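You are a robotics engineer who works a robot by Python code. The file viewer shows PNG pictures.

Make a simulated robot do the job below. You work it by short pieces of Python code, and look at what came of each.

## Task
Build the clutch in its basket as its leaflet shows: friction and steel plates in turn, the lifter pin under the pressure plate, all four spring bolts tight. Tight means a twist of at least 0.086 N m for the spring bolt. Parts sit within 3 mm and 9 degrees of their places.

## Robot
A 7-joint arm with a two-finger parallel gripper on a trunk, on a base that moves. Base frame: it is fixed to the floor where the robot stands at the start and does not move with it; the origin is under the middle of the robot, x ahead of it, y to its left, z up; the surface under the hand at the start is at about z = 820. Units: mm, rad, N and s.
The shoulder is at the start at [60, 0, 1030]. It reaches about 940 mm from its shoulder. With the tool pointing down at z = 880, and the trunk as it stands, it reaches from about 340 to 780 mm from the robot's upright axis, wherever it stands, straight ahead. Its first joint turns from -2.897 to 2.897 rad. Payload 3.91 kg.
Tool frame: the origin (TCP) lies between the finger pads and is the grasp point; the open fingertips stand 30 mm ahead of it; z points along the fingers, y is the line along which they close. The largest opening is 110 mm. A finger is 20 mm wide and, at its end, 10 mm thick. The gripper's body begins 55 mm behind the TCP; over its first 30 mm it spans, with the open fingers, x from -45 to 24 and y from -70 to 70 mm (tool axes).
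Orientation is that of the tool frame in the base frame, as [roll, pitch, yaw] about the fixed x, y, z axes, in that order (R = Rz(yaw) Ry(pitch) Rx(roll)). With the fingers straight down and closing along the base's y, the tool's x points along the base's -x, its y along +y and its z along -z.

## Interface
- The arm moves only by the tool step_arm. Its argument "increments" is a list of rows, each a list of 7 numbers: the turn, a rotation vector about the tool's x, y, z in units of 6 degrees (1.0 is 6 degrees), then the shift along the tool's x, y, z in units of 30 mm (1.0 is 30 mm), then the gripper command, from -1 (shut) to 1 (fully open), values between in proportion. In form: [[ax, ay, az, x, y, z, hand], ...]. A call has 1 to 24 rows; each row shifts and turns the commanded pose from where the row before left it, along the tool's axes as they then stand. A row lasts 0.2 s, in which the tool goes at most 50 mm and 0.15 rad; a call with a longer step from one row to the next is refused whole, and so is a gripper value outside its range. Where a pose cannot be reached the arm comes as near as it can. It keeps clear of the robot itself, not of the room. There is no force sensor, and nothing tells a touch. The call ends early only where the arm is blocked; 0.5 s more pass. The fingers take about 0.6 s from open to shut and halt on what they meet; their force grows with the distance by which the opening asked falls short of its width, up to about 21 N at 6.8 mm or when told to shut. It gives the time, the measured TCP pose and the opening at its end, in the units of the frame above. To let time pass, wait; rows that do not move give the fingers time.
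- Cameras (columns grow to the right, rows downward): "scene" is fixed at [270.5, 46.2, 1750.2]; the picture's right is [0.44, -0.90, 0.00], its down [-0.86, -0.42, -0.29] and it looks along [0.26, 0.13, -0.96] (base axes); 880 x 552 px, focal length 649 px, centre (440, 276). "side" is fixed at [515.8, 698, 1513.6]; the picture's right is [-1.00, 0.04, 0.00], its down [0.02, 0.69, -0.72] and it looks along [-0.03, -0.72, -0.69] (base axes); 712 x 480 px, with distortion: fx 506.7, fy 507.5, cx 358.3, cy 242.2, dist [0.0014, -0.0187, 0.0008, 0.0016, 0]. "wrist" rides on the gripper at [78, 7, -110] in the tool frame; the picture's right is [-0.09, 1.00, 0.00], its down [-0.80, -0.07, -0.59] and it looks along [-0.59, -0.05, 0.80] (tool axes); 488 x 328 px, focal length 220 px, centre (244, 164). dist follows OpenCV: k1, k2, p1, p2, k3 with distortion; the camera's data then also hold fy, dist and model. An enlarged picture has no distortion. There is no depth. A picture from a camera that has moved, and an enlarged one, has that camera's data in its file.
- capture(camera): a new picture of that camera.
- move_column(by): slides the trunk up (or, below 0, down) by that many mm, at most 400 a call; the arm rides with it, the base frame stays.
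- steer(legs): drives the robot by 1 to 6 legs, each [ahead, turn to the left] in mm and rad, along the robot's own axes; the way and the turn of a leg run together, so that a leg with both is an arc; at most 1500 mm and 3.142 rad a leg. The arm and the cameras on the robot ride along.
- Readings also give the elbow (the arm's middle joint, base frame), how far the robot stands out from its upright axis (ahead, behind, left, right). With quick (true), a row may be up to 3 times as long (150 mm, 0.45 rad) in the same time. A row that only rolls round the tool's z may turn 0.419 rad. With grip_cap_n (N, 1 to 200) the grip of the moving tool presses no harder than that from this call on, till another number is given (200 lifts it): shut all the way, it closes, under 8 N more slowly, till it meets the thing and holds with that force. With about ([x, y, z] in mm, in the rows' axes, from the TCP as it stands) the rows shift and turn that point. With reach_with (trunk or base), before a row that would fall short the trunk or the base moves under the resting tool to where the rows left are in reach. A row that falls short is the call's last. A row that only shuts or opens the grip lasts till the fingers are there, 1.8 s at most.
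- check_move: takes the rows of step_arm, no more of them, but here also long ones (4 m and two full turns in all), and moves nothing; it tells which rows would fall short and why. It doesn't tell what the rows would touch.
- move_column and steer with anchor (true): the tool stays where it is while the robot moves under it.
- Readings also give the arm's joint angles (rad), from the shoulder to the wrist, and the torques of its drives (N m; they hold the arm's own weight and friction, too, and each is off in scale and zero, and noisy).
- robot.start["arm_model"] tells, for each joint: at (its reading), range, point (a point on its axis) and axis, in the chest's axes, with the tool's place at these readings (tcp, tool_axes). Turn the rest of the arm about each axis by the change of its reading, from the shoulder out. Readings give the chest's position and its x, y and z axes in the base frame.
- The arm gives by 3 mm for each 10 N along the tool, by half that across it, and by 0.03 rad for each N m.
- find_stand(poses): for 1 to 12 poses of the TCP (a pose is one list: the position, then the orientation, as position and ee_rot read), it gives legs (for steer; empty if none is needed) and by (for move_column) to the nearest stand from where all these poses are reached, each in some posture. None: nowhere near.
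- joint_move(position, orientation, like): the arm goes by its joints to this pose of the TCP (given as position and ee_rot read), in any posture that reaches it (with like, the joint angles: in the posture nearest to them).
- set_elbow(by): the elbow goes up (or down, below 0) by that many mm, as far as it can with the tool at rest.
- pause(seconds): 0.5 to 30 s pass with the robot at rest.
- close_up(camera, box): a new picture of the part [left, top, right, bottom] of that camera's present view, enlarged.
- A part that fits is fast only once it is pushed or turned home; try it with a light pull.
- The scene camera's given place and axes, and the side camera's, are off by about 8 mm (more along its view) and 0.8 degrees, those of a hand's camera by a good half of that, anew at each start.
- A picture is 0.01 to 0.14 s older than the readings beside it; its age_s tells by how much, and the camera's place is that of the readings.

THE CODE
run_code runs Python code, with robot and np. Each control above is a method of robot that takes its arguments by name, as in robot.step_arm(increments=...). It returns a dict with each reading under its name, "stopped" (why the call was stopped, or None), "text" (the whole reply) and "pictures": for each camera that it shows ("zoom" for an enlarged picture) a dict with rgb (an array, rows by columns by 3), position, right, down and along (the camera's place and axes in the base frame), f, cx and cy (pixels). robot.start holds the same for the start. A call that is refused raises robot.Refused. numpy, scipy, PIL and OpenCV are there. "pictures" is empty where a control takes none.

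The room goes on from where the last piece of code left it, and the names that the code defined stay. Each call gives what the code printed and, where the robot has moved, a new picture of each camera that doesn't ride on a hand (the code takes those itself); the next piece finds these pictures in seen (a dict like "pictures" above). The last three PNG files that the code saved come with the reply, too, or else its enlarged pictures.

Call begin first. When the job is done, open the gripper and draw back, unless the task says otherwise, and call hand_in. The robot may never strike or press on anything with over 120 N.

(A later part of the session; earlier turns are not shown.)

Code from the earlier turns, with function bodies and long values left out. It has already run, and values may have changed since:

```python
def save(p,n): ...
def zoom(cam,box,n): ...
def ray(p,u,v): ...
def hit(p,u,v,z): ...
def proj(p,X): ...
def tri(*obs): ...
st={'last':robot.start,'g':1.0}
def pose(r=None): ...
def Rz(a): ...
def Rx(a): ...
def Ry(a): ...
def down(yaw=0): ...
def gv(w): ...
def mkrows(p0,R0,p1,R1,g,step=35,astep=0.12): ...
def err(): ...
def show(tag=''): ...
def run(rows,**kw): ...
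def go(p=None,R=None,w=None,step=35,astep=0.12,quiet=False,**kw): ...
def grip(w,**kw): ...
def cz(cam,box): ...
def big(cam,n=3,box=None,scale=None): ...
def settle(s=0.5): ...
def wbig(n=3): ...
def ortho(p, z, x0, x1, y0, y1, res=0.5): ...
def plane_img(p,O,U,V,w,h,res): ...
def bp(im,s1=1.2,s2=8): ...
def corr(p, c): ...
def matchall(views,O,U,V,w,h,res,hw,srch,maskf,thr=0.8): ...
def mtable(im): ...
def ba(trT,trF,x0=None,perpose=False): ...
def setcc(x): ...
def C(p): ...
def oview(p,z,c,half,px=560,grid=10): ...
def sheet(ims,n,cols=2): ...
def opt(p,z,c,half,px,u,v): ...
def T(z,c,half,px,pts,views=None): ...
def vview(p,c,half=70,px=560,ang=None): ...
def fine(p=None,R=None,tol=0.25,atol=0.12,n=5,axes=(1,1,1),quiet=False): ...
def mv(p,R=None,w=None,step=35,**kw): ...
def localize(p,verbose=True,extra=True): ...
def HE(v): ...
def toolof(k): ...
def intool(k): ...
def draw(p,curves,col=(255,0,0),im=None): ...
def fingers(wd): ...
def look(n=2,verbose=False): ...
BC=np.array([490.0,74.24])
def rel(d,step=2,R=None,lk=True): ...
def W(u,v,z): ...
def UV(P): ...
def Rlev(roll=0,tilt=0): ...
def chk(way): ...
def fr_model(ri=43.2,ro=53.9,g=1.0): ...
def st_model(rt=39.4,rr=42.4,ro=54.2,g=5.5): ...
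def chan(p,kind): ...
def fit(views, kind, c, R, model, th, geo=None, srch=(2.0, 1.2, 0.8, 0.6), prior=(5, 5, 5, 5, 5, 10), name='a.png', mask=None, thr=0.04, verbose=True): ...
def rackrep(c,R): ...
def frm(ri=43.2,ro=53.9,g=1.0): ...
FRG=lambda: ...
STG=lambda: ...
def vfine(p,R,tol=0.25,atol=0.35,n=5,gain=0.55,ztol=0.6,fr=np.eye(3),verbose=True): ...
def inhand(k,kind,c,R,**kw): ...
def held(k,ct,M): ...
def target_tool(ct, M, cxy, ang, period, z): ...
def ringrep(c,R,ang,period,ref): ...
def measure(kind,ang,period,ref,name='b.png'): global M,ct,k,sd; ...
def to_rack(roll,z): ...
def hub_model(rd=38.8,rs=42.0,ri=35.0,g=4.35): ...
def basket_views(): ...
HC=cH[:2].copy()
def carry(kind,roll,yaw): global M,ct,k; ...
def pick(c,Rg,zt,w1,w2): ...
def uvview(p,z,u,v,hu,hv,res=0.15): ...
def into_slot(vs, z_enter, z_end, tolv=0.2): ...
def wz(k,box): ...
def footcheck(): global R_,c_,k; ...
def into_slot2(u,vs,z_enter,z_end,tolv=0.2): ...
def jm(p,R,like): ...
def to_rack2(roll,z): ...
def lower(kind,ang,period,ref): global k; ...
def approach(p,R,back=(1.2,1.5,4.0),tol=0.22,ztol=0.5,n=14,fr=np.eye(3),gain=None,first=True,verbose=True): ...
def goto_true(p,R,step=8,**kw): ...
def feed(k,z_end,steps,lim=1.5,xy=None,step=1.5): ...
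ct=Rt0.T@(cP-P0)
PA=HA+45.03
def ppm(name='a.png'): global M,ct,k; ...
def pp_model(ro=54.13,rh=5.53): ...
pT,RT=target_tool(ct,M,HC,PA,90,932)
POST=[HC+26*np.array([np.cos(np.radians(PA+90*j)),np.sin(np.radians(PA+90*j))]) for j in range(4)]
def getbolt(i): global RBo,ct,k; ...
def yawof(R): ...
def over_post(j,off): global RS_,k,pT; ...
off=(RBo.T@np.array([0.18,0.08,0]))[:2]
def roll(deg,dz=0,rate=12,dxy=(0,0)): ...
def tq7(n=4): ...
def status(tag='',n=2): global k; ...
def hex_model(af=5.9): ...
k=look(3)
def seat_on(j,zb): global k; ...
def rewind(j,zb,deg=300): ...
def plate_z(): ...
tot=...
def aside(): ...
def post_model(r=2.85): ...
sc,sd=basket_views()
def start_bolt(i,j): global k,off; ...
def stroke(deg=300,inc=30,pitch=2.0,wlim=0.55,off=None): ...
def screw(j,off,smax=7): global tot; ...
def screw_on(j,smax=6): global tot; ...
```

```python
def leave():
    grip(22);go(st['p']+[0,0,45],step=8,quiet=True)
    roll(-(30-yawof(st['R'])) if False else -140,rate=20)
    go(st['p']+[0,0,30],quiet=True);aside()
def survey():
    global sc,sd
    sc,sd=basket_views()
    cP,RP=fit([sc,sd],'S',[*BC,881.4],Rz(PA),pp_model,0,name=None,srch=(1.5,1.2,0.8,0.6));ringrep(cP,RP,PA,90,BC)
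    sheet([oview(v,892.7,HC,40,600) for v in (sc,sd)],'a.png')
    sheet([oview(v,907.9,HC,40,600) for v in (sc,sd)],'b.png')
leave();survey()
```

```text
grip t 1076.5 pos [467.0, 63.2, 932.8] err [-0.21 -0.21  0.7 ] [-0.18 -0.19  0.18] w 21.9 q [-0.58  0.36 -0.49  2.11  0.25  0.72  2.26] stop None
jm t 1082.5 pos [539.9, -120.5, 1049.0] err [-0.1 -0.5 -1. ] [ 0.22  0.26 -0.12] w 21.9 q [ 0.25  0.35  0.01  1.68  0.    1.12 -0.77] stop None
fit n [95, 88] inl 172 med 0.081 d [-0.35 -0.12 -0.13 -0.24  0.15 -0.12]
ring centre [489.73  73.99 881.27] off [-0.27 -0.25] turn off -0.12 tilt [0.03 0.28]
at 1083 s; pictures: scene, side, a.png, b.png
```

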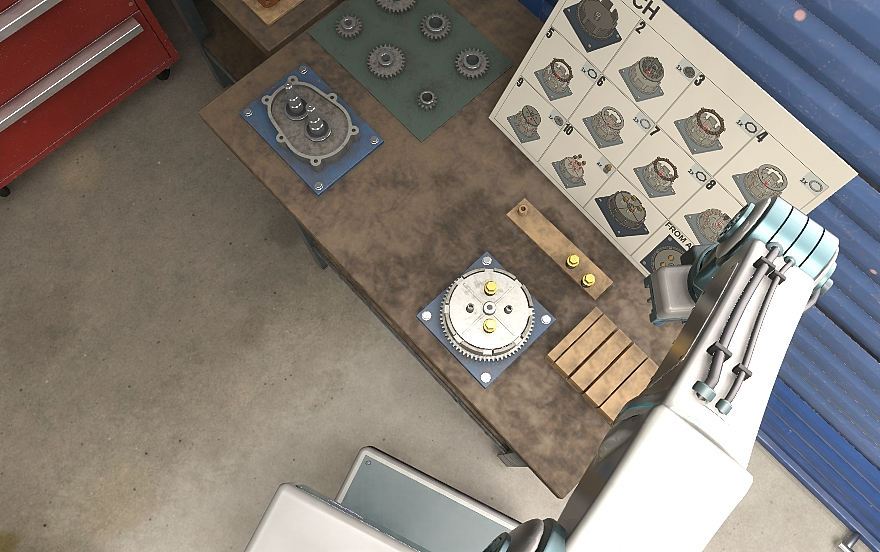

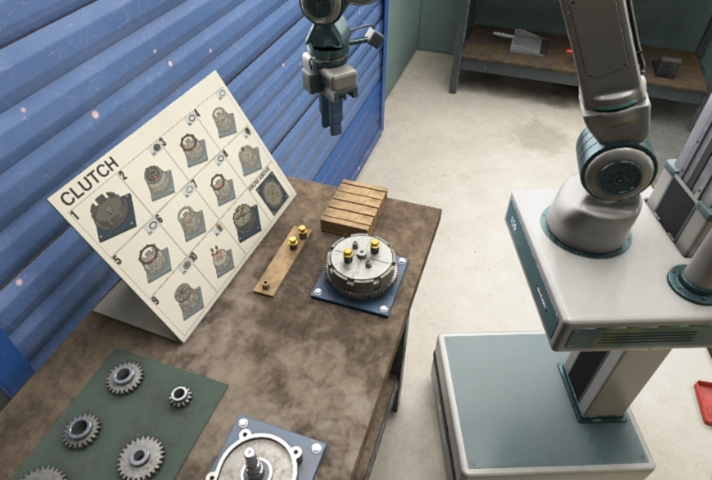

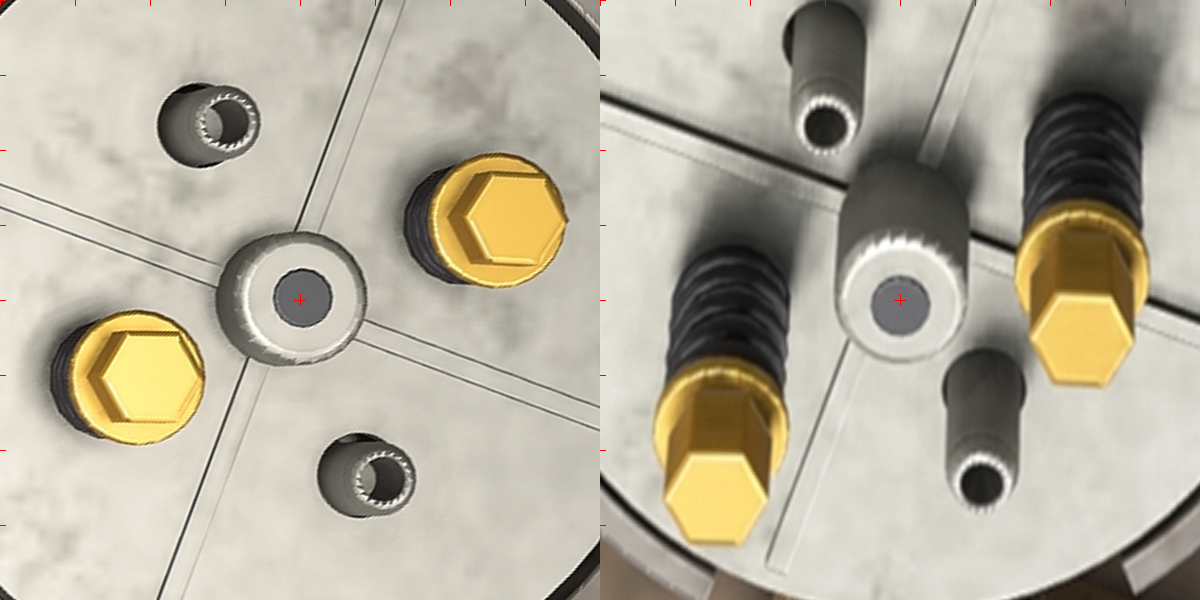

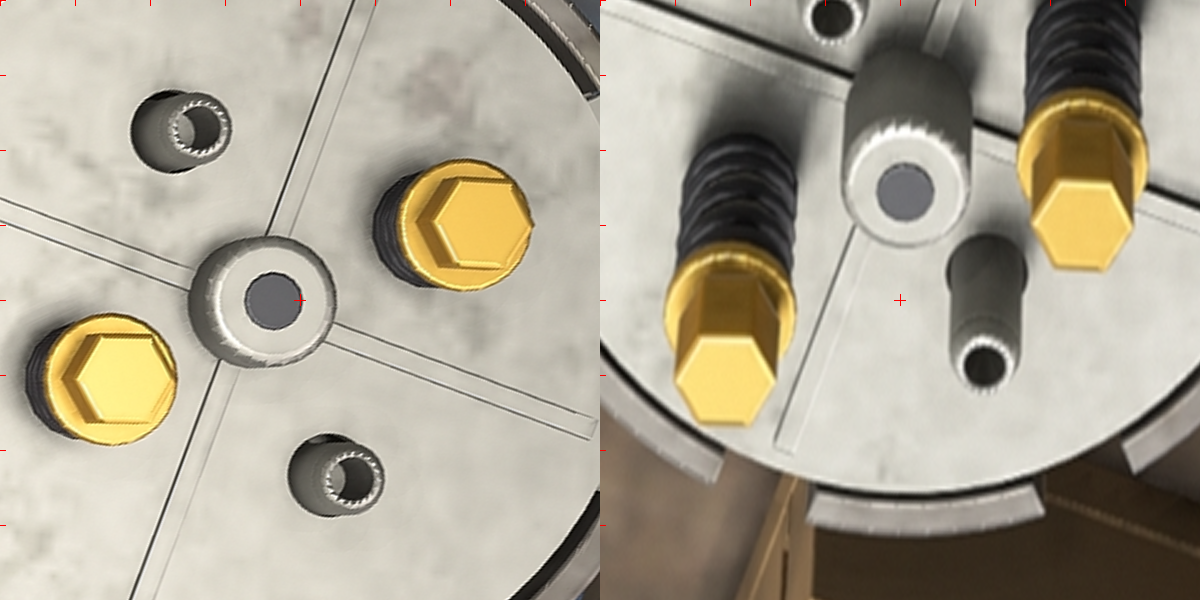

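```python
POST[0]=HC+[24.4,10.13];POST[1]=HC+[-9.67,23.47];POST[2]=HC+[-23.13,-10.47];POST[3]=HC+[11.2,-24.27]
start_bolt(2,1)
print('expected stop',911.8+ct[2])
save(C(dict(cz('side',[300,205,419,285]),cam='side')),'a.png')
```

```text
a 0 res [ 0.07 -0.    0.66] [0.08 0.26 0.04] cmd-true [ 0.9  -0.23 -0.05]
 a 1 res [-0.5  -0.01  0.26] [0.05 0.32 0.08] cmd-true [ 1.4  -0.23 -0.3 ]
 a 2 res [ 1.15 -0.19  0.66] [0.05 0.32 0.03] cmd-true [ 0.   -0.03 -0.83]
 a 3 res [ 1.1   0.31 -0.07] [0.1  0.22 0.04] cmd-true [-0.33 -0.48 -0.32]
 a 4 res [-0.11  0.05 -0.53] [0.   0.28 0.04] cmd-true [ 0.6  -0.29  0.15]
 a 5 res [0.13 0.12 0.08] [0.02 0.31 0.06] cmd-true [ 0.39 -0.37 -0.34]
grip t 1099.6 pos [620.4, -3.2, 878.5] err [0.85 1.17 0.77] [ 0.03  0.38 -0.01] w 11.2 q [ 0.14  0.72  0.18  1.6  -0.16  0.84 -1.22] stop None
grip at [619.26  -3.8  877.7 ] [0.01 0.32 0.05]
[619.24  -3.47 932.36] 11.1
off [ 0.33  0.02 22.9 ]
 t 1107.9 pos [480.9, 97.3, 953.1] err [0.96 0.04 1.1 ] [-0.07  0.08  0.12] w 11.1 q [ 0.25  0.38  0.57  2.03 -0.28  0.81 -2.31] stop None
 a 0 res [ 0.55 -0.36 -0.86] [-0.17  0.09  0.06] cmd-true [-0.17 -0.08  0.15]
 a 1 res [-0.88  0.51  0.17] [-0.17  0.13  0.06] cmd-true [ 0.71 -0.59 -0.02]
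 a 2 res [ 0.08 -0.26 -0.16] [-0.16  0.09  0.06] cmd-true [ 0.19 -0.08  0.23]
[479.75  97.12 943.37] z lag -0.04 [-0.17, -14.85, 2.69, -6.31, 0.02, 0.0, -0.09] 11.1
[479.44  98.25 942.1 ] z lag -0.26 [-0.03, -14.95, 2.9, -6.51, 0.02, 0.01, -0.08] 11.1
[479.92  97.45 940.94] z lag -0.61 [-0.22, -15.07, 2.97, -6.44, 0.02, 0.04, -0.08] 11.1
[479.63  96.74 939.25] z lag -0.42 [-0.24, -14.88, 2.74, -6.51, -0.01, 0.02, -0.11] 11.1
[479.77  96.97 938.05] z lag -0.72 [-0.03, -15.07, 2.84, -6.62, 0.03, -0.01, -0.08] 11.1
[478.85  97.65 936.76] z lag -0.93 [-0.03, -14.65, 3.22, -6.38, 0.03, 0.01, -0.06] 11.1
[478.97  97.73 935.1 ] z lag -0.76 [-0.23, -15.01, 2.96, -6.64, 0.05, -0.03, -0.09] 11.1
[479.09  97.56 935.  ] z lag -2.16 [0.52, -13.98, 1.94, -6.02, -0.21, -0.05, -0.07] 11.1
expected stop 934.6964412538595
at 1123 s; pictures: scene, side, b.png, a.png
```

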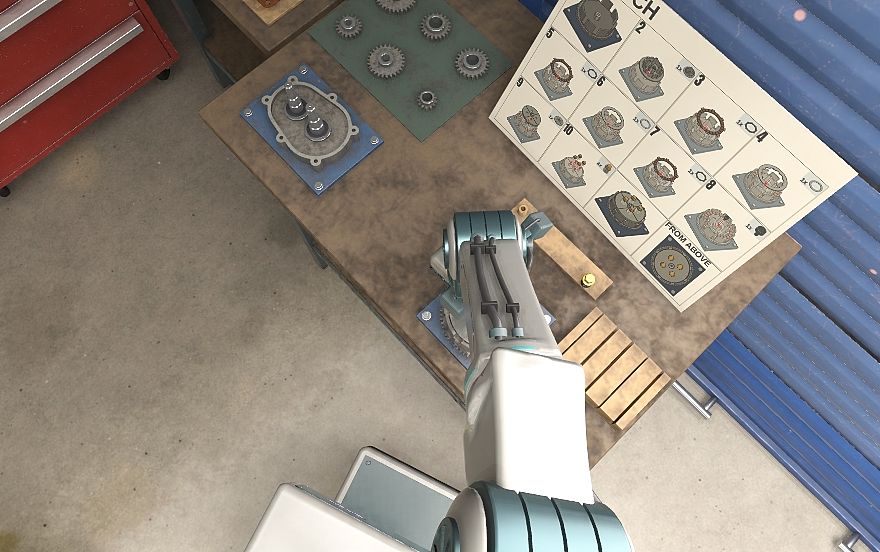

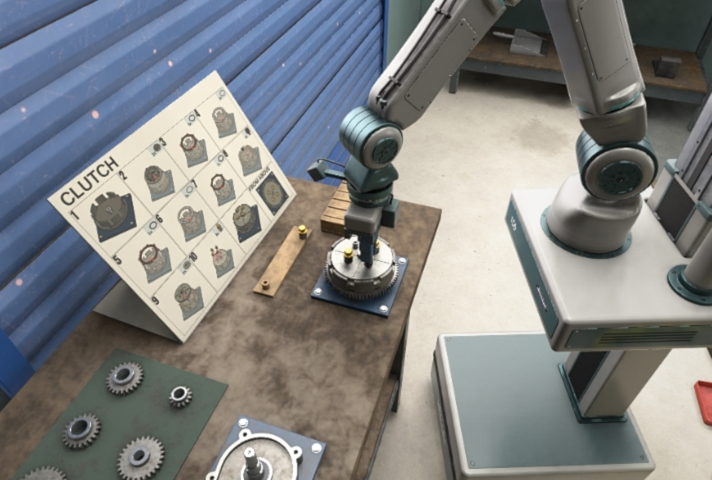

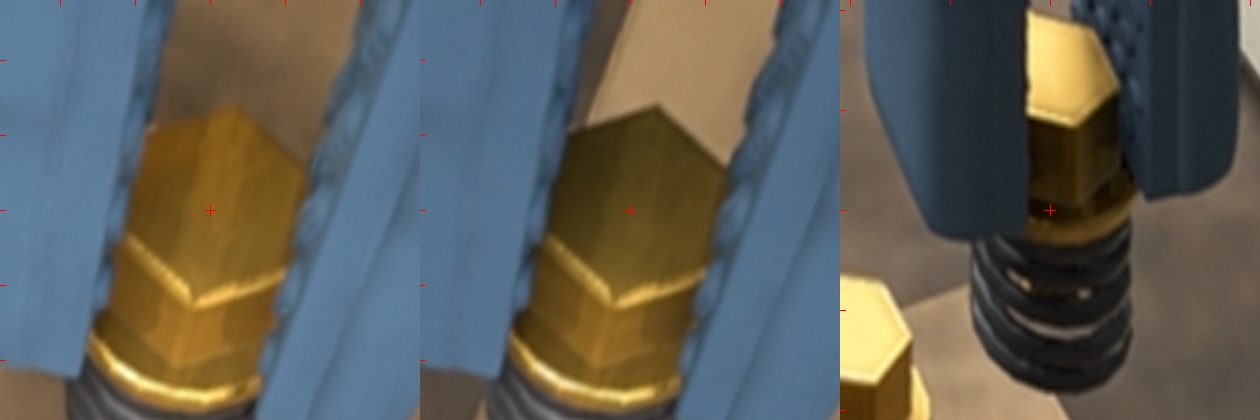

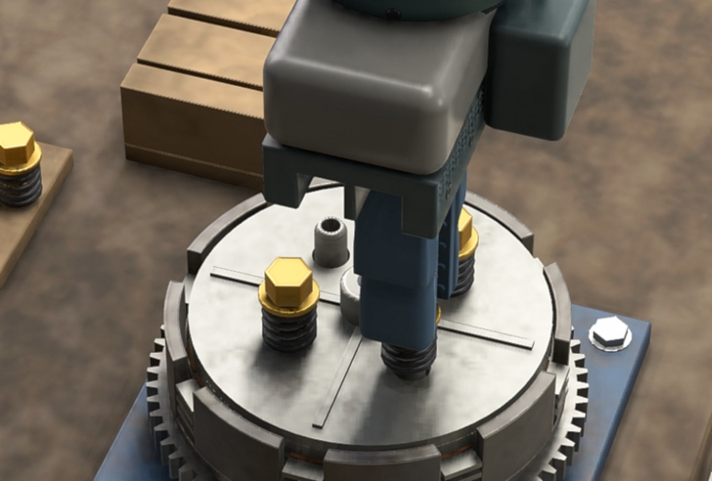

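```python
def full_screw(j):
    global tot
    z0=k['T'][0][2]
    d,hit_=stroke(off=off,pitch=1.2);tot=d;status(tot,1)
    print('sank',z0-k['T'][0][2])
    assert not hit_ and z0-k['T'][0][2]>0.5
    rel([0,0,1.2],lk=False)
    rewind(j,935.2-tot/360)
    return screw_on(j)
print(full_screw(1))
save(wz(k,[205,90,287,160]),'b.png');save(C(dict(cz('side',[300,205,419,285]),cam='side')),'a.png')
```

```text
[(30, 11.1, -0.02), (60, 11.1, -0.03), (90, 11.1, -0.05), (120, 11.1, -0.12), (150, 11.1, -0.04), (180, 11.1, -0.06), (210, 11.1, -0.03), (240, 11.1, -0.02), (270, 11.1, -0.04), (300, 11.1, -0.06)]
300 yaw -140.2 lagdeg -0.25 true [480.11  96.85 934.34] cmd-true [ 0.36 -0.65 -2.28] w 11.1 t7 -0.08 q7 2.377 [0.65, -14.83, -2.58, -6.63, -0.28, -0.36]
sank 0.6575328130865046
grip t 1134.5 pos [481.6, 95.4, 935.3] err [ 1.13 -0.8   2.04] [-0.3   0.12 -0.35] w 22.0 q [-0.71  0.41 -0.58  2.04  0.32  0.78  2.39] stop None
regrip at [480.04  97.08 934.39] cmd-true [ 0.42 -0.87 -1.12] yaw 159.8
grip t 1139.1 pos [480.4, 98.9, 934.8] err [-0.07  2.7   1.54] [-0.17  0.12 -0.23] w 10.9 q [ 0.26  0.41  0.58  2.05 -0.33  0.77 -2.26] stop None
[(30, 10.9, -0.09), (60, 10.9, -0.05), (90, 10.9, -0.14), (120, 10.9, -0.13), (150, 10.9, -0.04), (180, 10.9, -0.05), (210, 10.9, -0.11), (240, 10.9, 0.0), (270, 10.9, -0.03), (300, 10.9, -0.05)]
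600 yaw -140.4 lagdeg -0.37 true [479.68  97.23 933.47] cmd-true [ 0.78 -1.03 -2.04] w 10.9 t7 -0.1 q7 2.372 [1.07, -12.93, -2.36, -4.5, -0.42, -0.04]
grip t 1150.3 pos [481.6, 96.3, 931.6] err [1.13 0.1  0.17] [ 0.11  0.01 -0.18] w 21.8 q [-0.72  0.42 -0.6   2.05  0.34  0.77  2.36] stop None
regrip at [479.71  97.57 933.12] cmd-true [ 0.6  -0.3  -0.45] yaw 159.8
grip t 1156.9 pos [479.4, 97.0, 933.5] err [-0.91 -0.27  0.83] [-0.14 -0.13 -0.23] w 11.2 q [ 0.26  0.41  0.58  2.05 -0.33  0.77 -2.26] stop None
[(30, 11.2, -0.12), (60, 11.2, -0.11), (90, 11.2, -0.05), (120, 11.2, -0.07), (150, 11.2, -0.07), (180, 11.2, -0.07), (210, 11.2, -0.09), (240, 11.2, -0.05), (270, 11.2, -0.04), (300, 11.2, -0.03)]
900 yaw -140.2 lagdeg -0.15 true [479.16  97.55 931.88] cmd-true [ 1.15 -0.28 -1.04] w 11.2 t7 -0.06 q7 2.367 [0.93, -12.48, -1.64, -4.44, -0.33, 0.07]
grip t 1168.6 pos [479.5, 97.1, 930.5] err [-0.81 -0.17 -0.34] [-0.14  0.11 -0.35] w 22.3 q [-0.73  0.42 -0.6   2.05  0.34  0.77  2.37] stop None
regrip at [480.28  97.2  932.97] cmd-true [ 0.81 -0.43  0.47] yaw 159.9
grip t 1175.4 pos [481.2, 97.1, 932.9] err [ 0.11  0.33 -0.54] [-0.16 -0.18 -0.17] w 11.2 q [ 0.27  0.42  0.59  2.05 -0.34  0.77 -2.26] stop None
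[(30, 11.2, -0.11), (60, 11.2, -0.08), (90, 11.2, -0.03), (120, 11.2, -0.06), (150, 11.2, -0.02), (180, 11.2, -0.13), (210, 11.2, -0.05), (240, 11.2, -0.02), (270, 11.2, -0.04), (300, 11.2, -0.03)]
1200 yaw -140.2 lagdeg -0.2 true [480.24  97.63 931.83] cmd-true [ 0.85 -0.86 -0.22] w 11.2 t7 -0.09 q7 2.365 [0.51, -13.01, -1.9, -4.66, -0.3, 0.01]
grip t 1186.5 pos [480.7, 96.8, 931.2] err [-0.39  0.03 -0.41] [-0.21 -0.25 -0.29] w 21.8 q [-0.72  0.42 -0.59  2.05  0.34  0.76  2.37] stop None
regrip at [479.77  96.99 931.82] cmd-true [ 0.84 -0.04  1.85] yaw 159.9
grip t 1193.0 pos [479.4, 97.1, 932.0] err [-1.22  0.15 -1.67] [-0.12  0.1  -0.17] w 11.1 q [ 0.27  0.42  0.6   2.05 -0.34  0.77 -2.25] stop None
[(15, 11.1, -0.07), (30, 11.1, -0.16), (45, 11.1, -0.07), (60, 11.1, -0.03), (75, 11.1, -0.08), (90, 11.1, -0.12), (105, 11.1, -0.09), (120, 11.1, -0.06), (135, 11.1, -0.05), (150, 11.1, -0.09), (165, 11.1, -0.06), (180, 11.1, -0.1), (195, 11.1, -0.1), (210, 11.1, -0.09), (225, 11.1, -0.09), (240, 11.1, -0.03), (255, 11.2, 0.0), (270, 11.2, 0.05), (278, 11.2, 0.06), (286, 11.2, 0.12), (294, 11.3, 0.11), (300, 11.8, 0.05)]
1500 yaw -139.6 lagdeg 0.38 true [480.01  97.02 931.63] cmd-true [ 0.61 -0.07  0.21] w 11.8 t7 -0.03 q7 2.365 [0.68, -15.69, -2.06, -7.65, -0.09, -0.3]
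True
at 1213 s; pictures: scene, side, b.png, a.png
```

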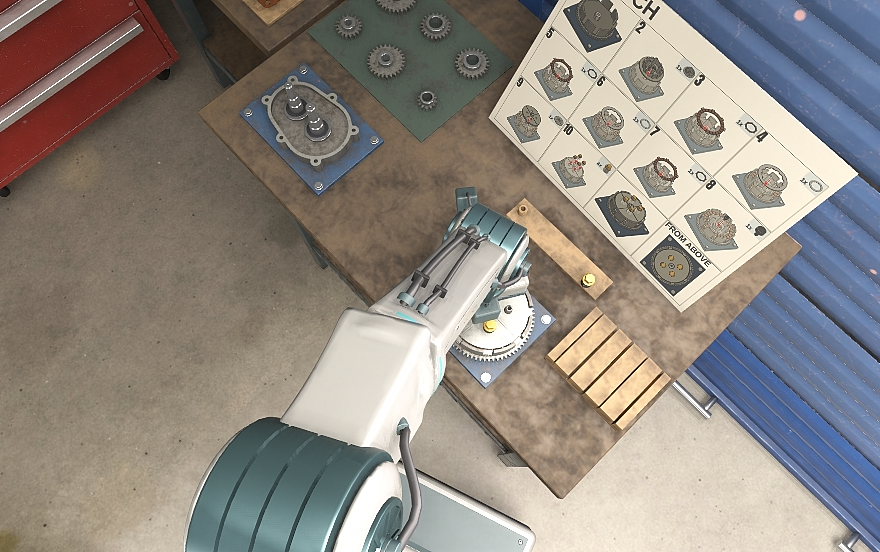

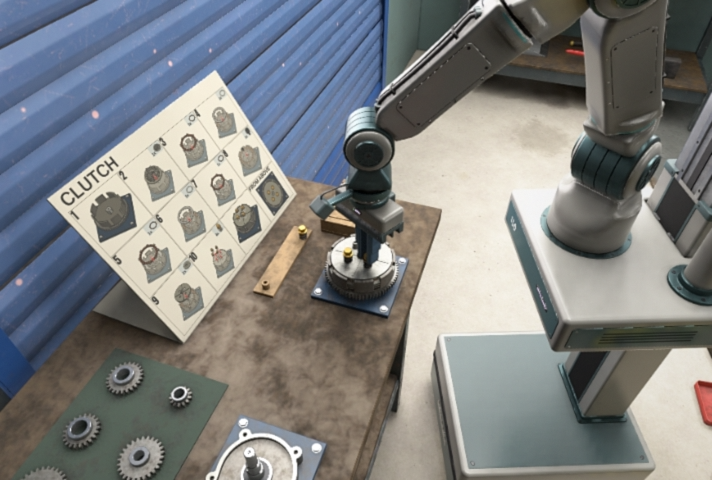

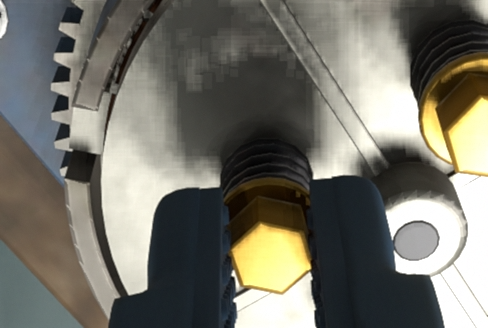

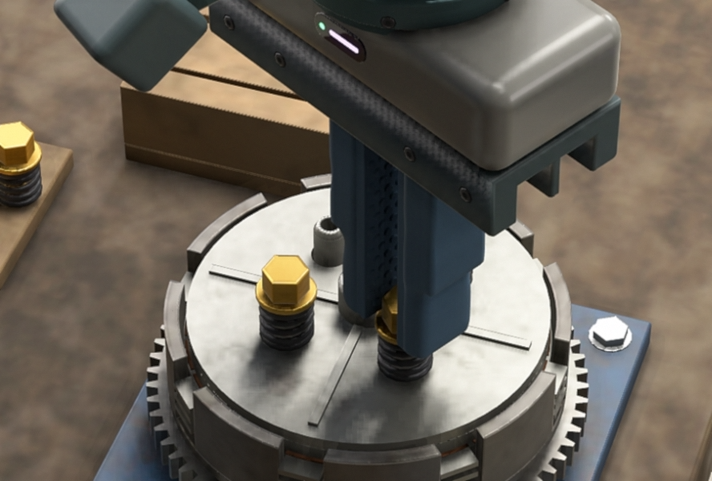

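```python
leave();survey()
```

```text
grip t 1213.8 pos [480.5, 97.6, 934.1] err [-0.12  0.65  2.27] [-0.3   0.04 -0.12] w 21.6 q [-0.71  0.42 -0.58  2.05  0.32  0.77  2.38] stop None
jm t 1220.1 pos [540.5, -119.2, 1049.0] err [ 0.5  0.8 -1. ] [ 0.07  0.17 -0.17] w 21.6 q [ 0.27  0.35  0.04  1.68 -0.01  1.12 -0.76] stop None
fit n [89, 83] inl 156 med 0.089 d [-0.29 -0.17 -0.18 -0.32  0.21 -0.42]
ring centre [489.8   73.97 881.22] off [-0.2  -0.27] turn off -0.42 tilt [0.05 0.38]
at 1220 s; pictures: scene, side, a.png, b.png
```

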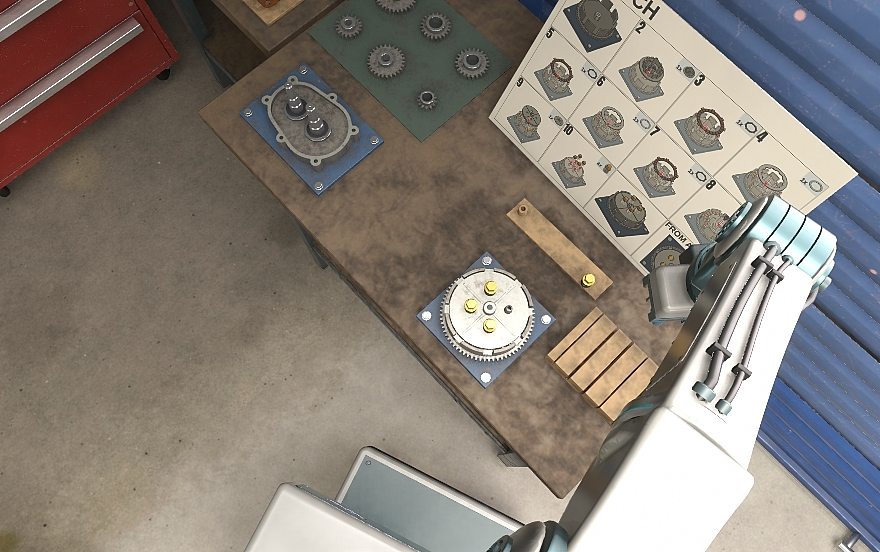

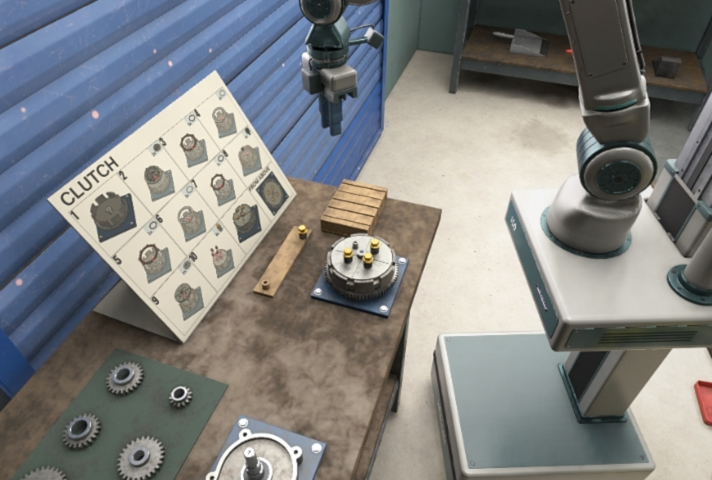

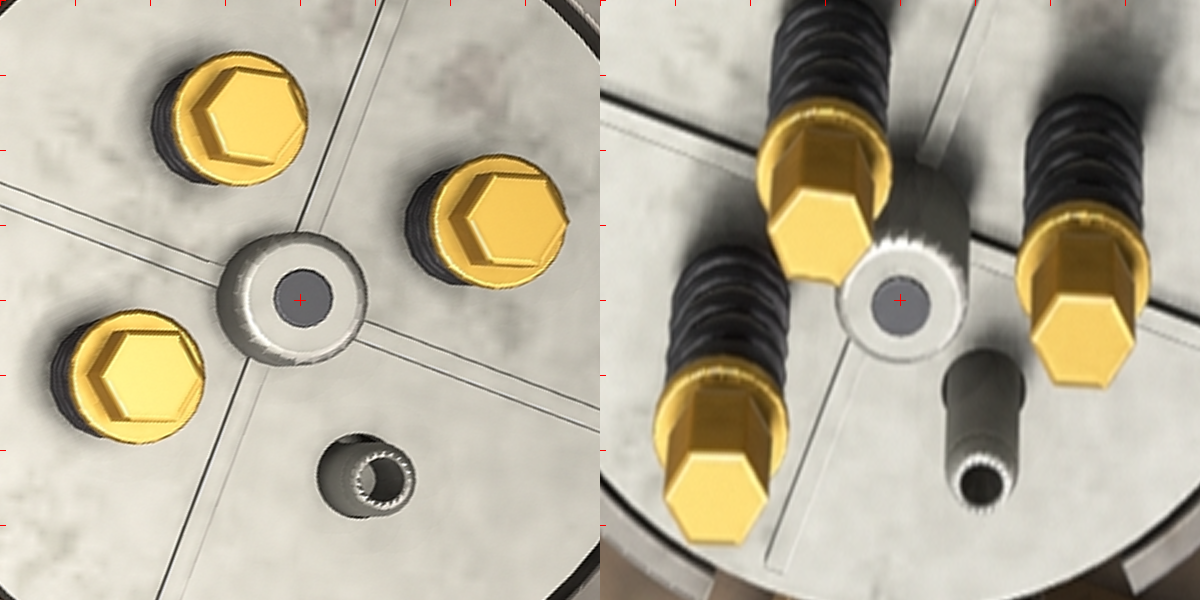

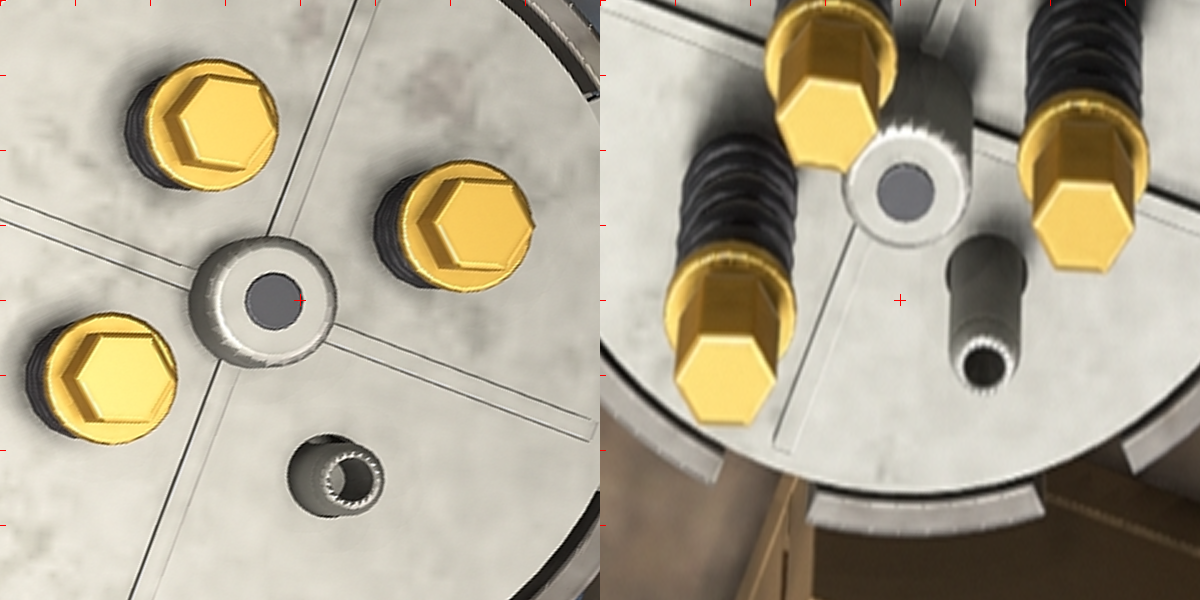

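```python
POST[3]=HC+[11.1,-24.35]
start_bolt(3,3)
print('expected stop',911.8+ct[2])
save(C(dict(cz('side',[300,205,419,285]),cam='side')),'a.png')
```

```text
a 0 res [-0.56  1.01 -0.86] [ 0.14 -0.02 -0.16] cmd-true [ 1.32 -0.9  -0.13]
 a 1 res [ 0.46 -0.61 -0.04] [ 0.02 -0.13 -0.16] cmd-true [ 0.87 -0.3  -0.09]
 a 2 res [-0.5  -0.12 -0.21] [ 0.17 -0.03 -0.14] cmd-true [ 1.59 -0.48  0.1 ]
 a 3 res [-0.03  0.17  0.33] [ 0.16  0.   -0.1 ] cmd-true [ 1.29 -0.73 -0.36]
grip t 1233.1 pos [602.8, -35.0, 878.0] err [-0.78  1.13  0.04] [ 0.14  0.05 -0.08] w 10.9 q [ 0.19  0.69  0.18  1.67 -0.15  0.8  -1.17] stop None
grip at [602.16 -35.39 878.35] [ 0.15  0.02 -0.01]
[602.91 -35.36 931.79] 10.9
off [ 0.18 -0.24 23.55]
 t 1241.5 pos [499.6, 49.7, 951.1] err [-1.11  0.26 -0.9 ] [-0.17  0.12  0.  ] w 10.9 q [ 0.36  0.41  0.58  1.99 -0.3   0.83 -2.41] stop None
 a 0 res [1.11 0.23 0.  ] [-0.23  0.24 -0.01] cmd-true [ 0.07 -1.08  0.97]
 a 1 res [-0.76 -0.38  0.3 ] [-0.22  0.25 -0.02] cmd-true [ 0.84 -0.71  0.66]
 a 2 res [-0.57 -0.35  0.61] [-0.2   0.21 -0.03] cmd-true [ 1.03 -0.54  0.2 ]
 a 3 res [-0.26  0.08  0.2 ] [-0.24  0.23 -0.02] cmd-true [ 0.91 -0.86  0.41]
[500.4   49.57 942.77] z lag 0.93 [-0.2, -15.56, 3.24, -6.74, 0.02, 0.02, -0.11] 10.9
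[500.33  49.52 941.65] z lag 0.55 [-0.05, -15.37, 3.16, -6.67, 0.03, -0.01, -0.09] 10.9
[500.11  48.84 940.79] z lag -0.08 [-0.21, -15.23, 2.9, -6.49, -0.01, 0.07, -0.05] 10.9
[500.31  49.39 939.48] z lag -0.28 [-0.13, -15.11, 2.74, -6.59, -0.04, 0.04, -0.09] 10.9
[500.74  49.17 937.85] z lag -0.14 [-0.49, -15.94, 2.63, -6.46, -0.12, 0.02, -0.05] 10.9
[500.71  49.32 936.66] z lag -0.46 [-0.03, -15.46, 2.87, -6.44, -0.03, 0.05, -0.07] 10.9
[500.7   49.78 935.19] z lag -0.48 [-0.26, -15.35, 3.06, -6.22, -0.01, -0.02, -0.08] 10.9
[500.77  49.88 935.1 ] z lag -1.9 [-0.15, -14.27, 2.82, -5.77, 0.01, -0.01, -0.07] 10.9
expected stop 935.3519563541885
at 1259 s; pictures: scene, side, b.png, a.png
```

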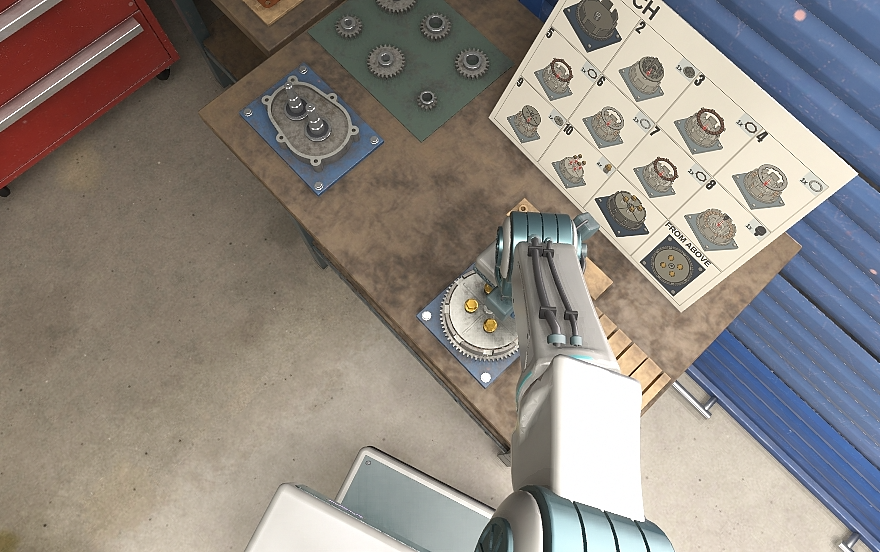

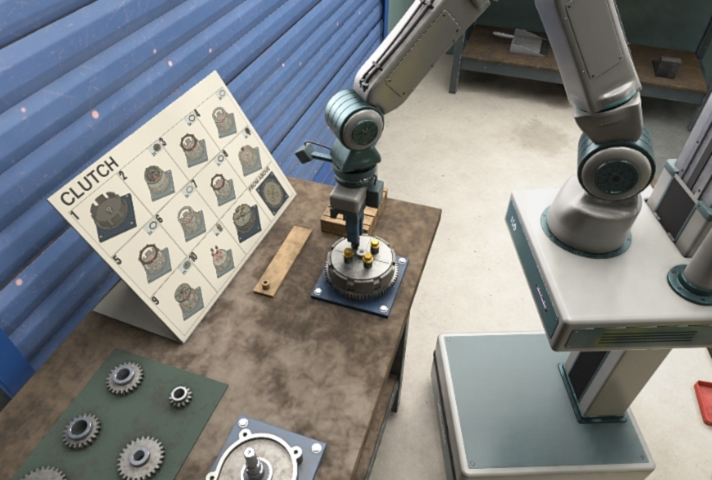

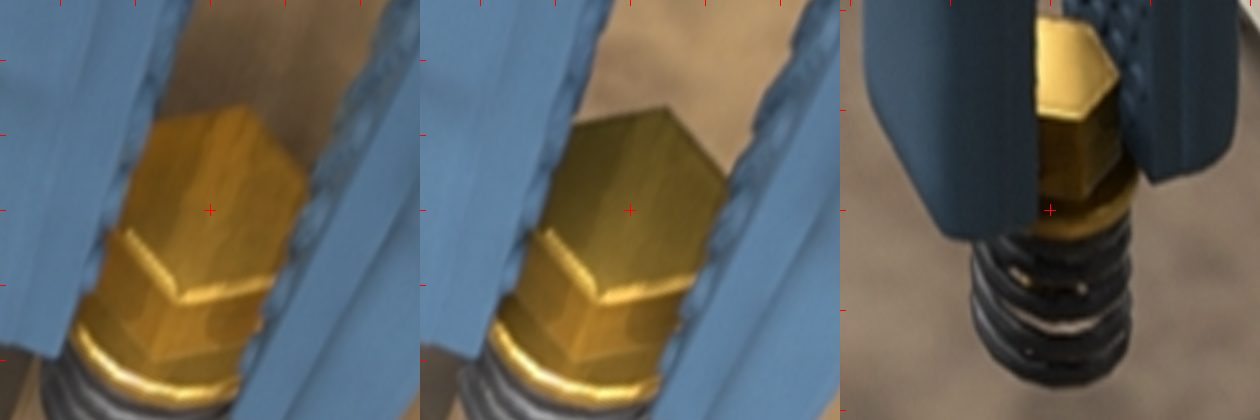

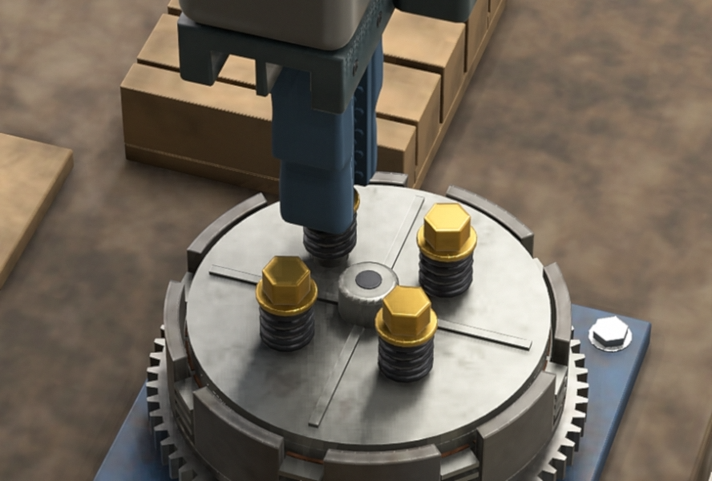

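```python
print(full_screw(3))
save(wz(k,[205,90,287,160]),'b.png');save(C(dict(cz('side',[300,205,419,285]),cam='side')),'a.png')
```

```text
[(30, 10.9, -0.05), (60, 10.9, -0.06), (90, 10.9, -0.04), (120, 10.9, -0.08), (150, 10.9, 0.01), (180, 10.9, -0.08), (210, 10.9, -0.11), (240, 10.9, -0.05), (270, 10.9, -0.07), (300, 10.9, -0.05)]
300 yaw -140.0 lagdeg -0.02 true [499.96  49.28 934.25] cmd-true [ 1.65 -0.82 -1.64] w 10.9 t7 -0.04 q7 2.22 [0.32, -13.94, -1.44, -4.46, -0.24, 0.32]
sank 0.8501956011585889
grip t 1271.2 pos [501.0, 49.6, 935.7] err [-0.6   1.14  1.89] [-0.03  0.27 -0.01] w 21.8 q [-0.63  0.45 -0.63  2.    0.37  0.8   2.23] stop None
regrip at [500.39  49.05 934.46] cmd-true [ 1.53 -0.93 -0.9 ] yaw 159.8
grip t 1279.9 pos [500.9, 50.1, 935.3] err [-1.02  1.97  1.73] [-0.03 -0.17 -0.28] w 11.3 q [ 0.35  0.43  0.56  2.01 -0.33  0.78 -2.38] stop None
[(30, 11.3, -0.05), (60, 11.3, -0.11), (90, 11.3, -0.11), (120, 11.3, -0.04), (150, 11.3, -0.06), (180, 11.3, -0.1), (210, 11.3, -0.05), (240, 11.3, -0.09), (270, 11.3, -0.03), (300, 11.3, -0.13)]
600 yaw -140.2 lagdeg -0.19 true [500.33  49.34 933.2 ] cmd-true [ 1.59 -1.21 -1.47] w 11.3 t7 -0.08 q7 2.22 [1.64, -14.31, -2.52, -5.33, -0.52, -0.09]
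grip t 1291.7 pos [500.5, 47.7, 932.9] err [-1.42 -0.43  1.17] [ 0.25 -0.16 -0.35] w 21.9 q [-0.62  0.45 -0.63  2.01  0.38  0.79  2.22] stop None
regrip at [500.56  49.79 933.45] cmd-true [ 1.6  -1.3   0.57] yaw 159.9
grip t 1298.1 pos [500.0, 50.3, 933.2] err [-2.16  1.81 -0.82] [-0.25  0.09 -0.23] w 11.0 q [ 0.36  0.44  0.57  2.   -0.34  0.79 -2.38] stop None
[(30, 11.0, -0.08), (60, 11.0, -0.13), (90, 11.0, -0.08), (120, 11.0, -0.06), (150, 11.0, -0.05), (180, 11.0, -0.03), (210, 11.0, -0.1), (240, 11.0, -0.02), (270, 11.0, -0.04), (300, 11.0, -0.11)]
900 yaw -140.2 lagdeg -0.19 true [500.66  49.46 932.42] cmd-true [ 1.51 -0.97 -0.23] w 11.0 t7 -0.08 q7 2.225 [0.86, -13.9, -2.31, -6.18, -0.31, -0.29]
grip t 1309.4 pos [501.3, 48.2, 931.5] err [-0.86 -0.29 -0.69] [ 0.04  0.18 -0.29] w 22.1 q [-0.62  0.46 -0.63  2.    0.37  0.8   2.22] stop None
regrip at [500.53  49.6  932.8 ] cmd-true [ 1.22 -1.67  1.43] yaw 160.0
grip t 1315.3 pos [501.0, 49.5, 933.0] err [-0.74  1.57 -1.23] [-0.05  0.14  0.  ] w 11.2 q [ 0.36  0.44  0.58  2.   -0.34  0.79 -2.38] stop None
[(30, 11.2, -0.04), (60, 11.2, -0.14), (90, 11.2, -0.01), (120, 11.2, -0.05), (150, 11.2, -0.12), (180, 11.2, -0.03), (210, 11.2, -0.04), (240, 11.2, -0.05), (270, 11.2, -0.05), (300, 11.2, -0.06)]
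1200 yaw -140.2 lagdeg -0.18 true [499.98  49.11 931.81] cmd-true [ 1.77 -1.19  0.59] w 11.2 t7 -0.05 q7 2.22 [1.14, -14.14, -2.5, -5.92, -0.4, -0.31]
grip t 1327.1 pos [501.5, 48.8, 931.5] err [-0.24  0.87 -0.9 ] [-0.16 -0.21 -0.06] w 21.8 q [-0.62  0.46 -0.63  2.01  0.37  0.79  2.23] stop None
regrip at [500.69  49.42 932.14] cmd-true [ 0.93 -1.31  2.29] yaw 159.7
grip t 1333.5 pos [502.7, 48.3, 931.5] err [ 1.09  0.19 -2.94] [-0.18 -0.06  0.29] w 11.1 q [ 0.37  0.45  0.59  2.   -0.35  0.79 -2.37] stop None
[(15, 11.1, -0.08), (30, 11.1, -0.12), (45, 11.1, -0.11), (60, 11.1, -0.03), (75, 11.1, -0.01), (90, 11.1, -0.08), (105, 11.1, -0.07), (120, 11.1, -0.1), (135, 11.1, -0.13), (150, 11.1, -0.02), (165, 11.1, -0.06), (180, 11.1, -0.08), (195, 11.1, -0.01), (210, 11.1, -0.04), (225, 11.1, 0.0), (240, 11.2, -0.03), (255, 11.2, 0.01), (270, 11.1, 0.07), (278, 11.1, 0.07), (286, 11.0, 0.12), (294, 11.6, 0.08), (300, 12.3, 0.12)]
1500 yaw -140.0 lagdeg -0.03 true [500.25  49.34 932.36] cmd-true [ 1.37 -1.23  0.24] w 12.3 t7 0.06 q7 2.234 [0.82, -16.84, -2.77, -8.05, -0.09, -0.54]
True
at 1355 s; pictures: scene, side, b.png, a.png
```

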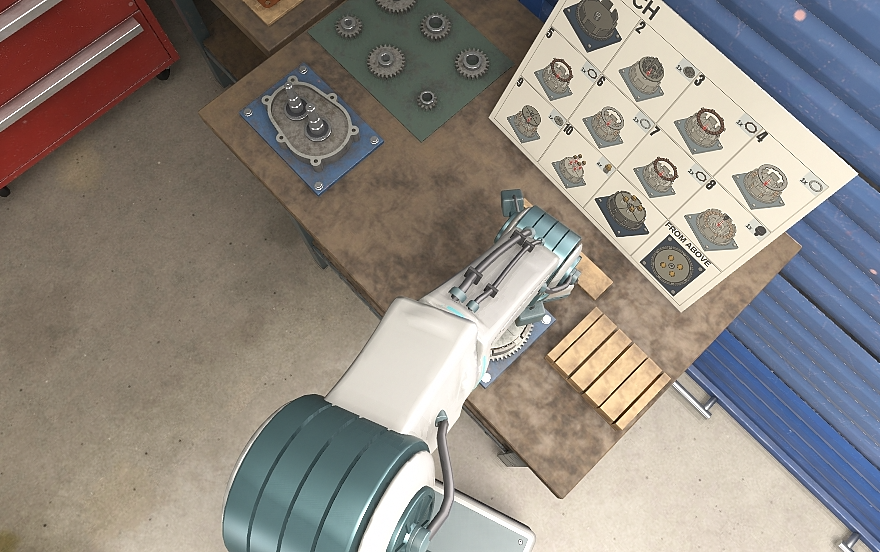

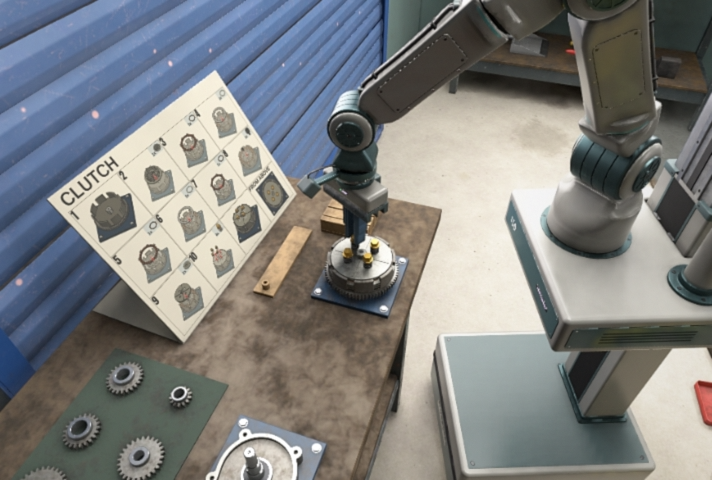

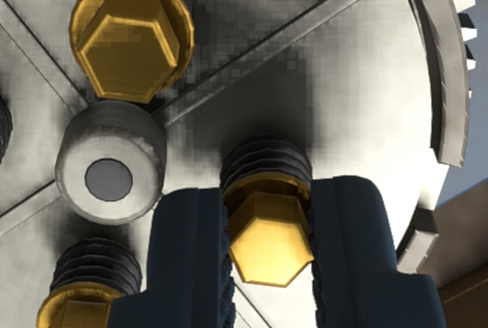

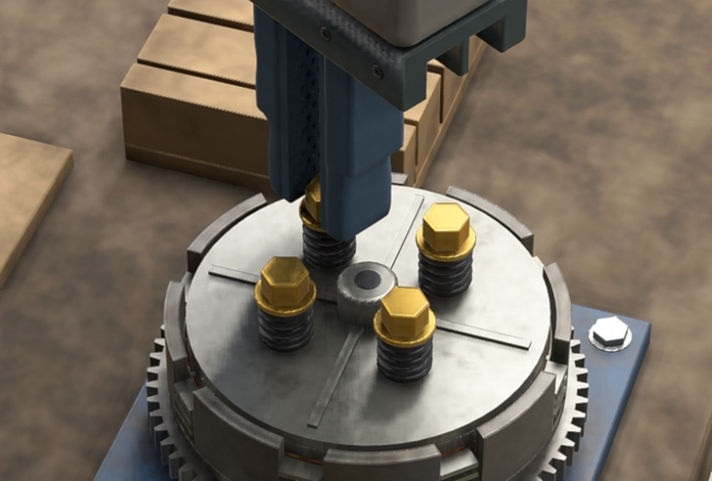

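```python
leave();survey()
HX=[]
for j,a in zip(range(4),(-3,-9,0,0)):
    c_,R_=fit([sc,sd],'S',[*POST[j],907.9],Rz(a),hex_model,0,name=None,srch=(1.2,0.8,0.6),prior=(2,2,2,0.3,0.3,10),verbose=False)
    HX.append((c_,yawof(-R_)));print(j,c_,round(np.degrees(np.arctan2(R_[1,0],R_[0,0])),1))
```

```text
grip t 1356.3 pos [501.4, 48.0, 932.6] err [-0.21 -0.11 -0.01] [ 0.11  0.01 -0.12] w 22.0 q [-0.6   0.45 -0.61  2.    0.36  0.79  2.23] stop None
jm t 1362.4 pos [540.6, -119.5, 1049.7] err [ 0.6  0.5 -0.3] [-0.16 -0.02  0.23] w 22.0 q [ 0.26  0.34  0.02  1.68 -0.01  1.11 -0.76] stop None
fit n [85, 77] inl 131 med 0.078 d [-0.32 -0.14  0.03 -0.16 -0.09  2.69]
ring centre [489.77  73.98 881.43] off [-0.23 -0.26] turn off 2.69 tilt [-0.15  0.1 ]
0 [513.94  83.46 908.06] -3.2
1 [479.77  96.96 907.97] -8.7
2 [466.32  63.25 908.26] -0.3
3 [501.09  49.98 909.27] -2.8
at 1362 s; pictures: scene, side, a.png, b.png
```

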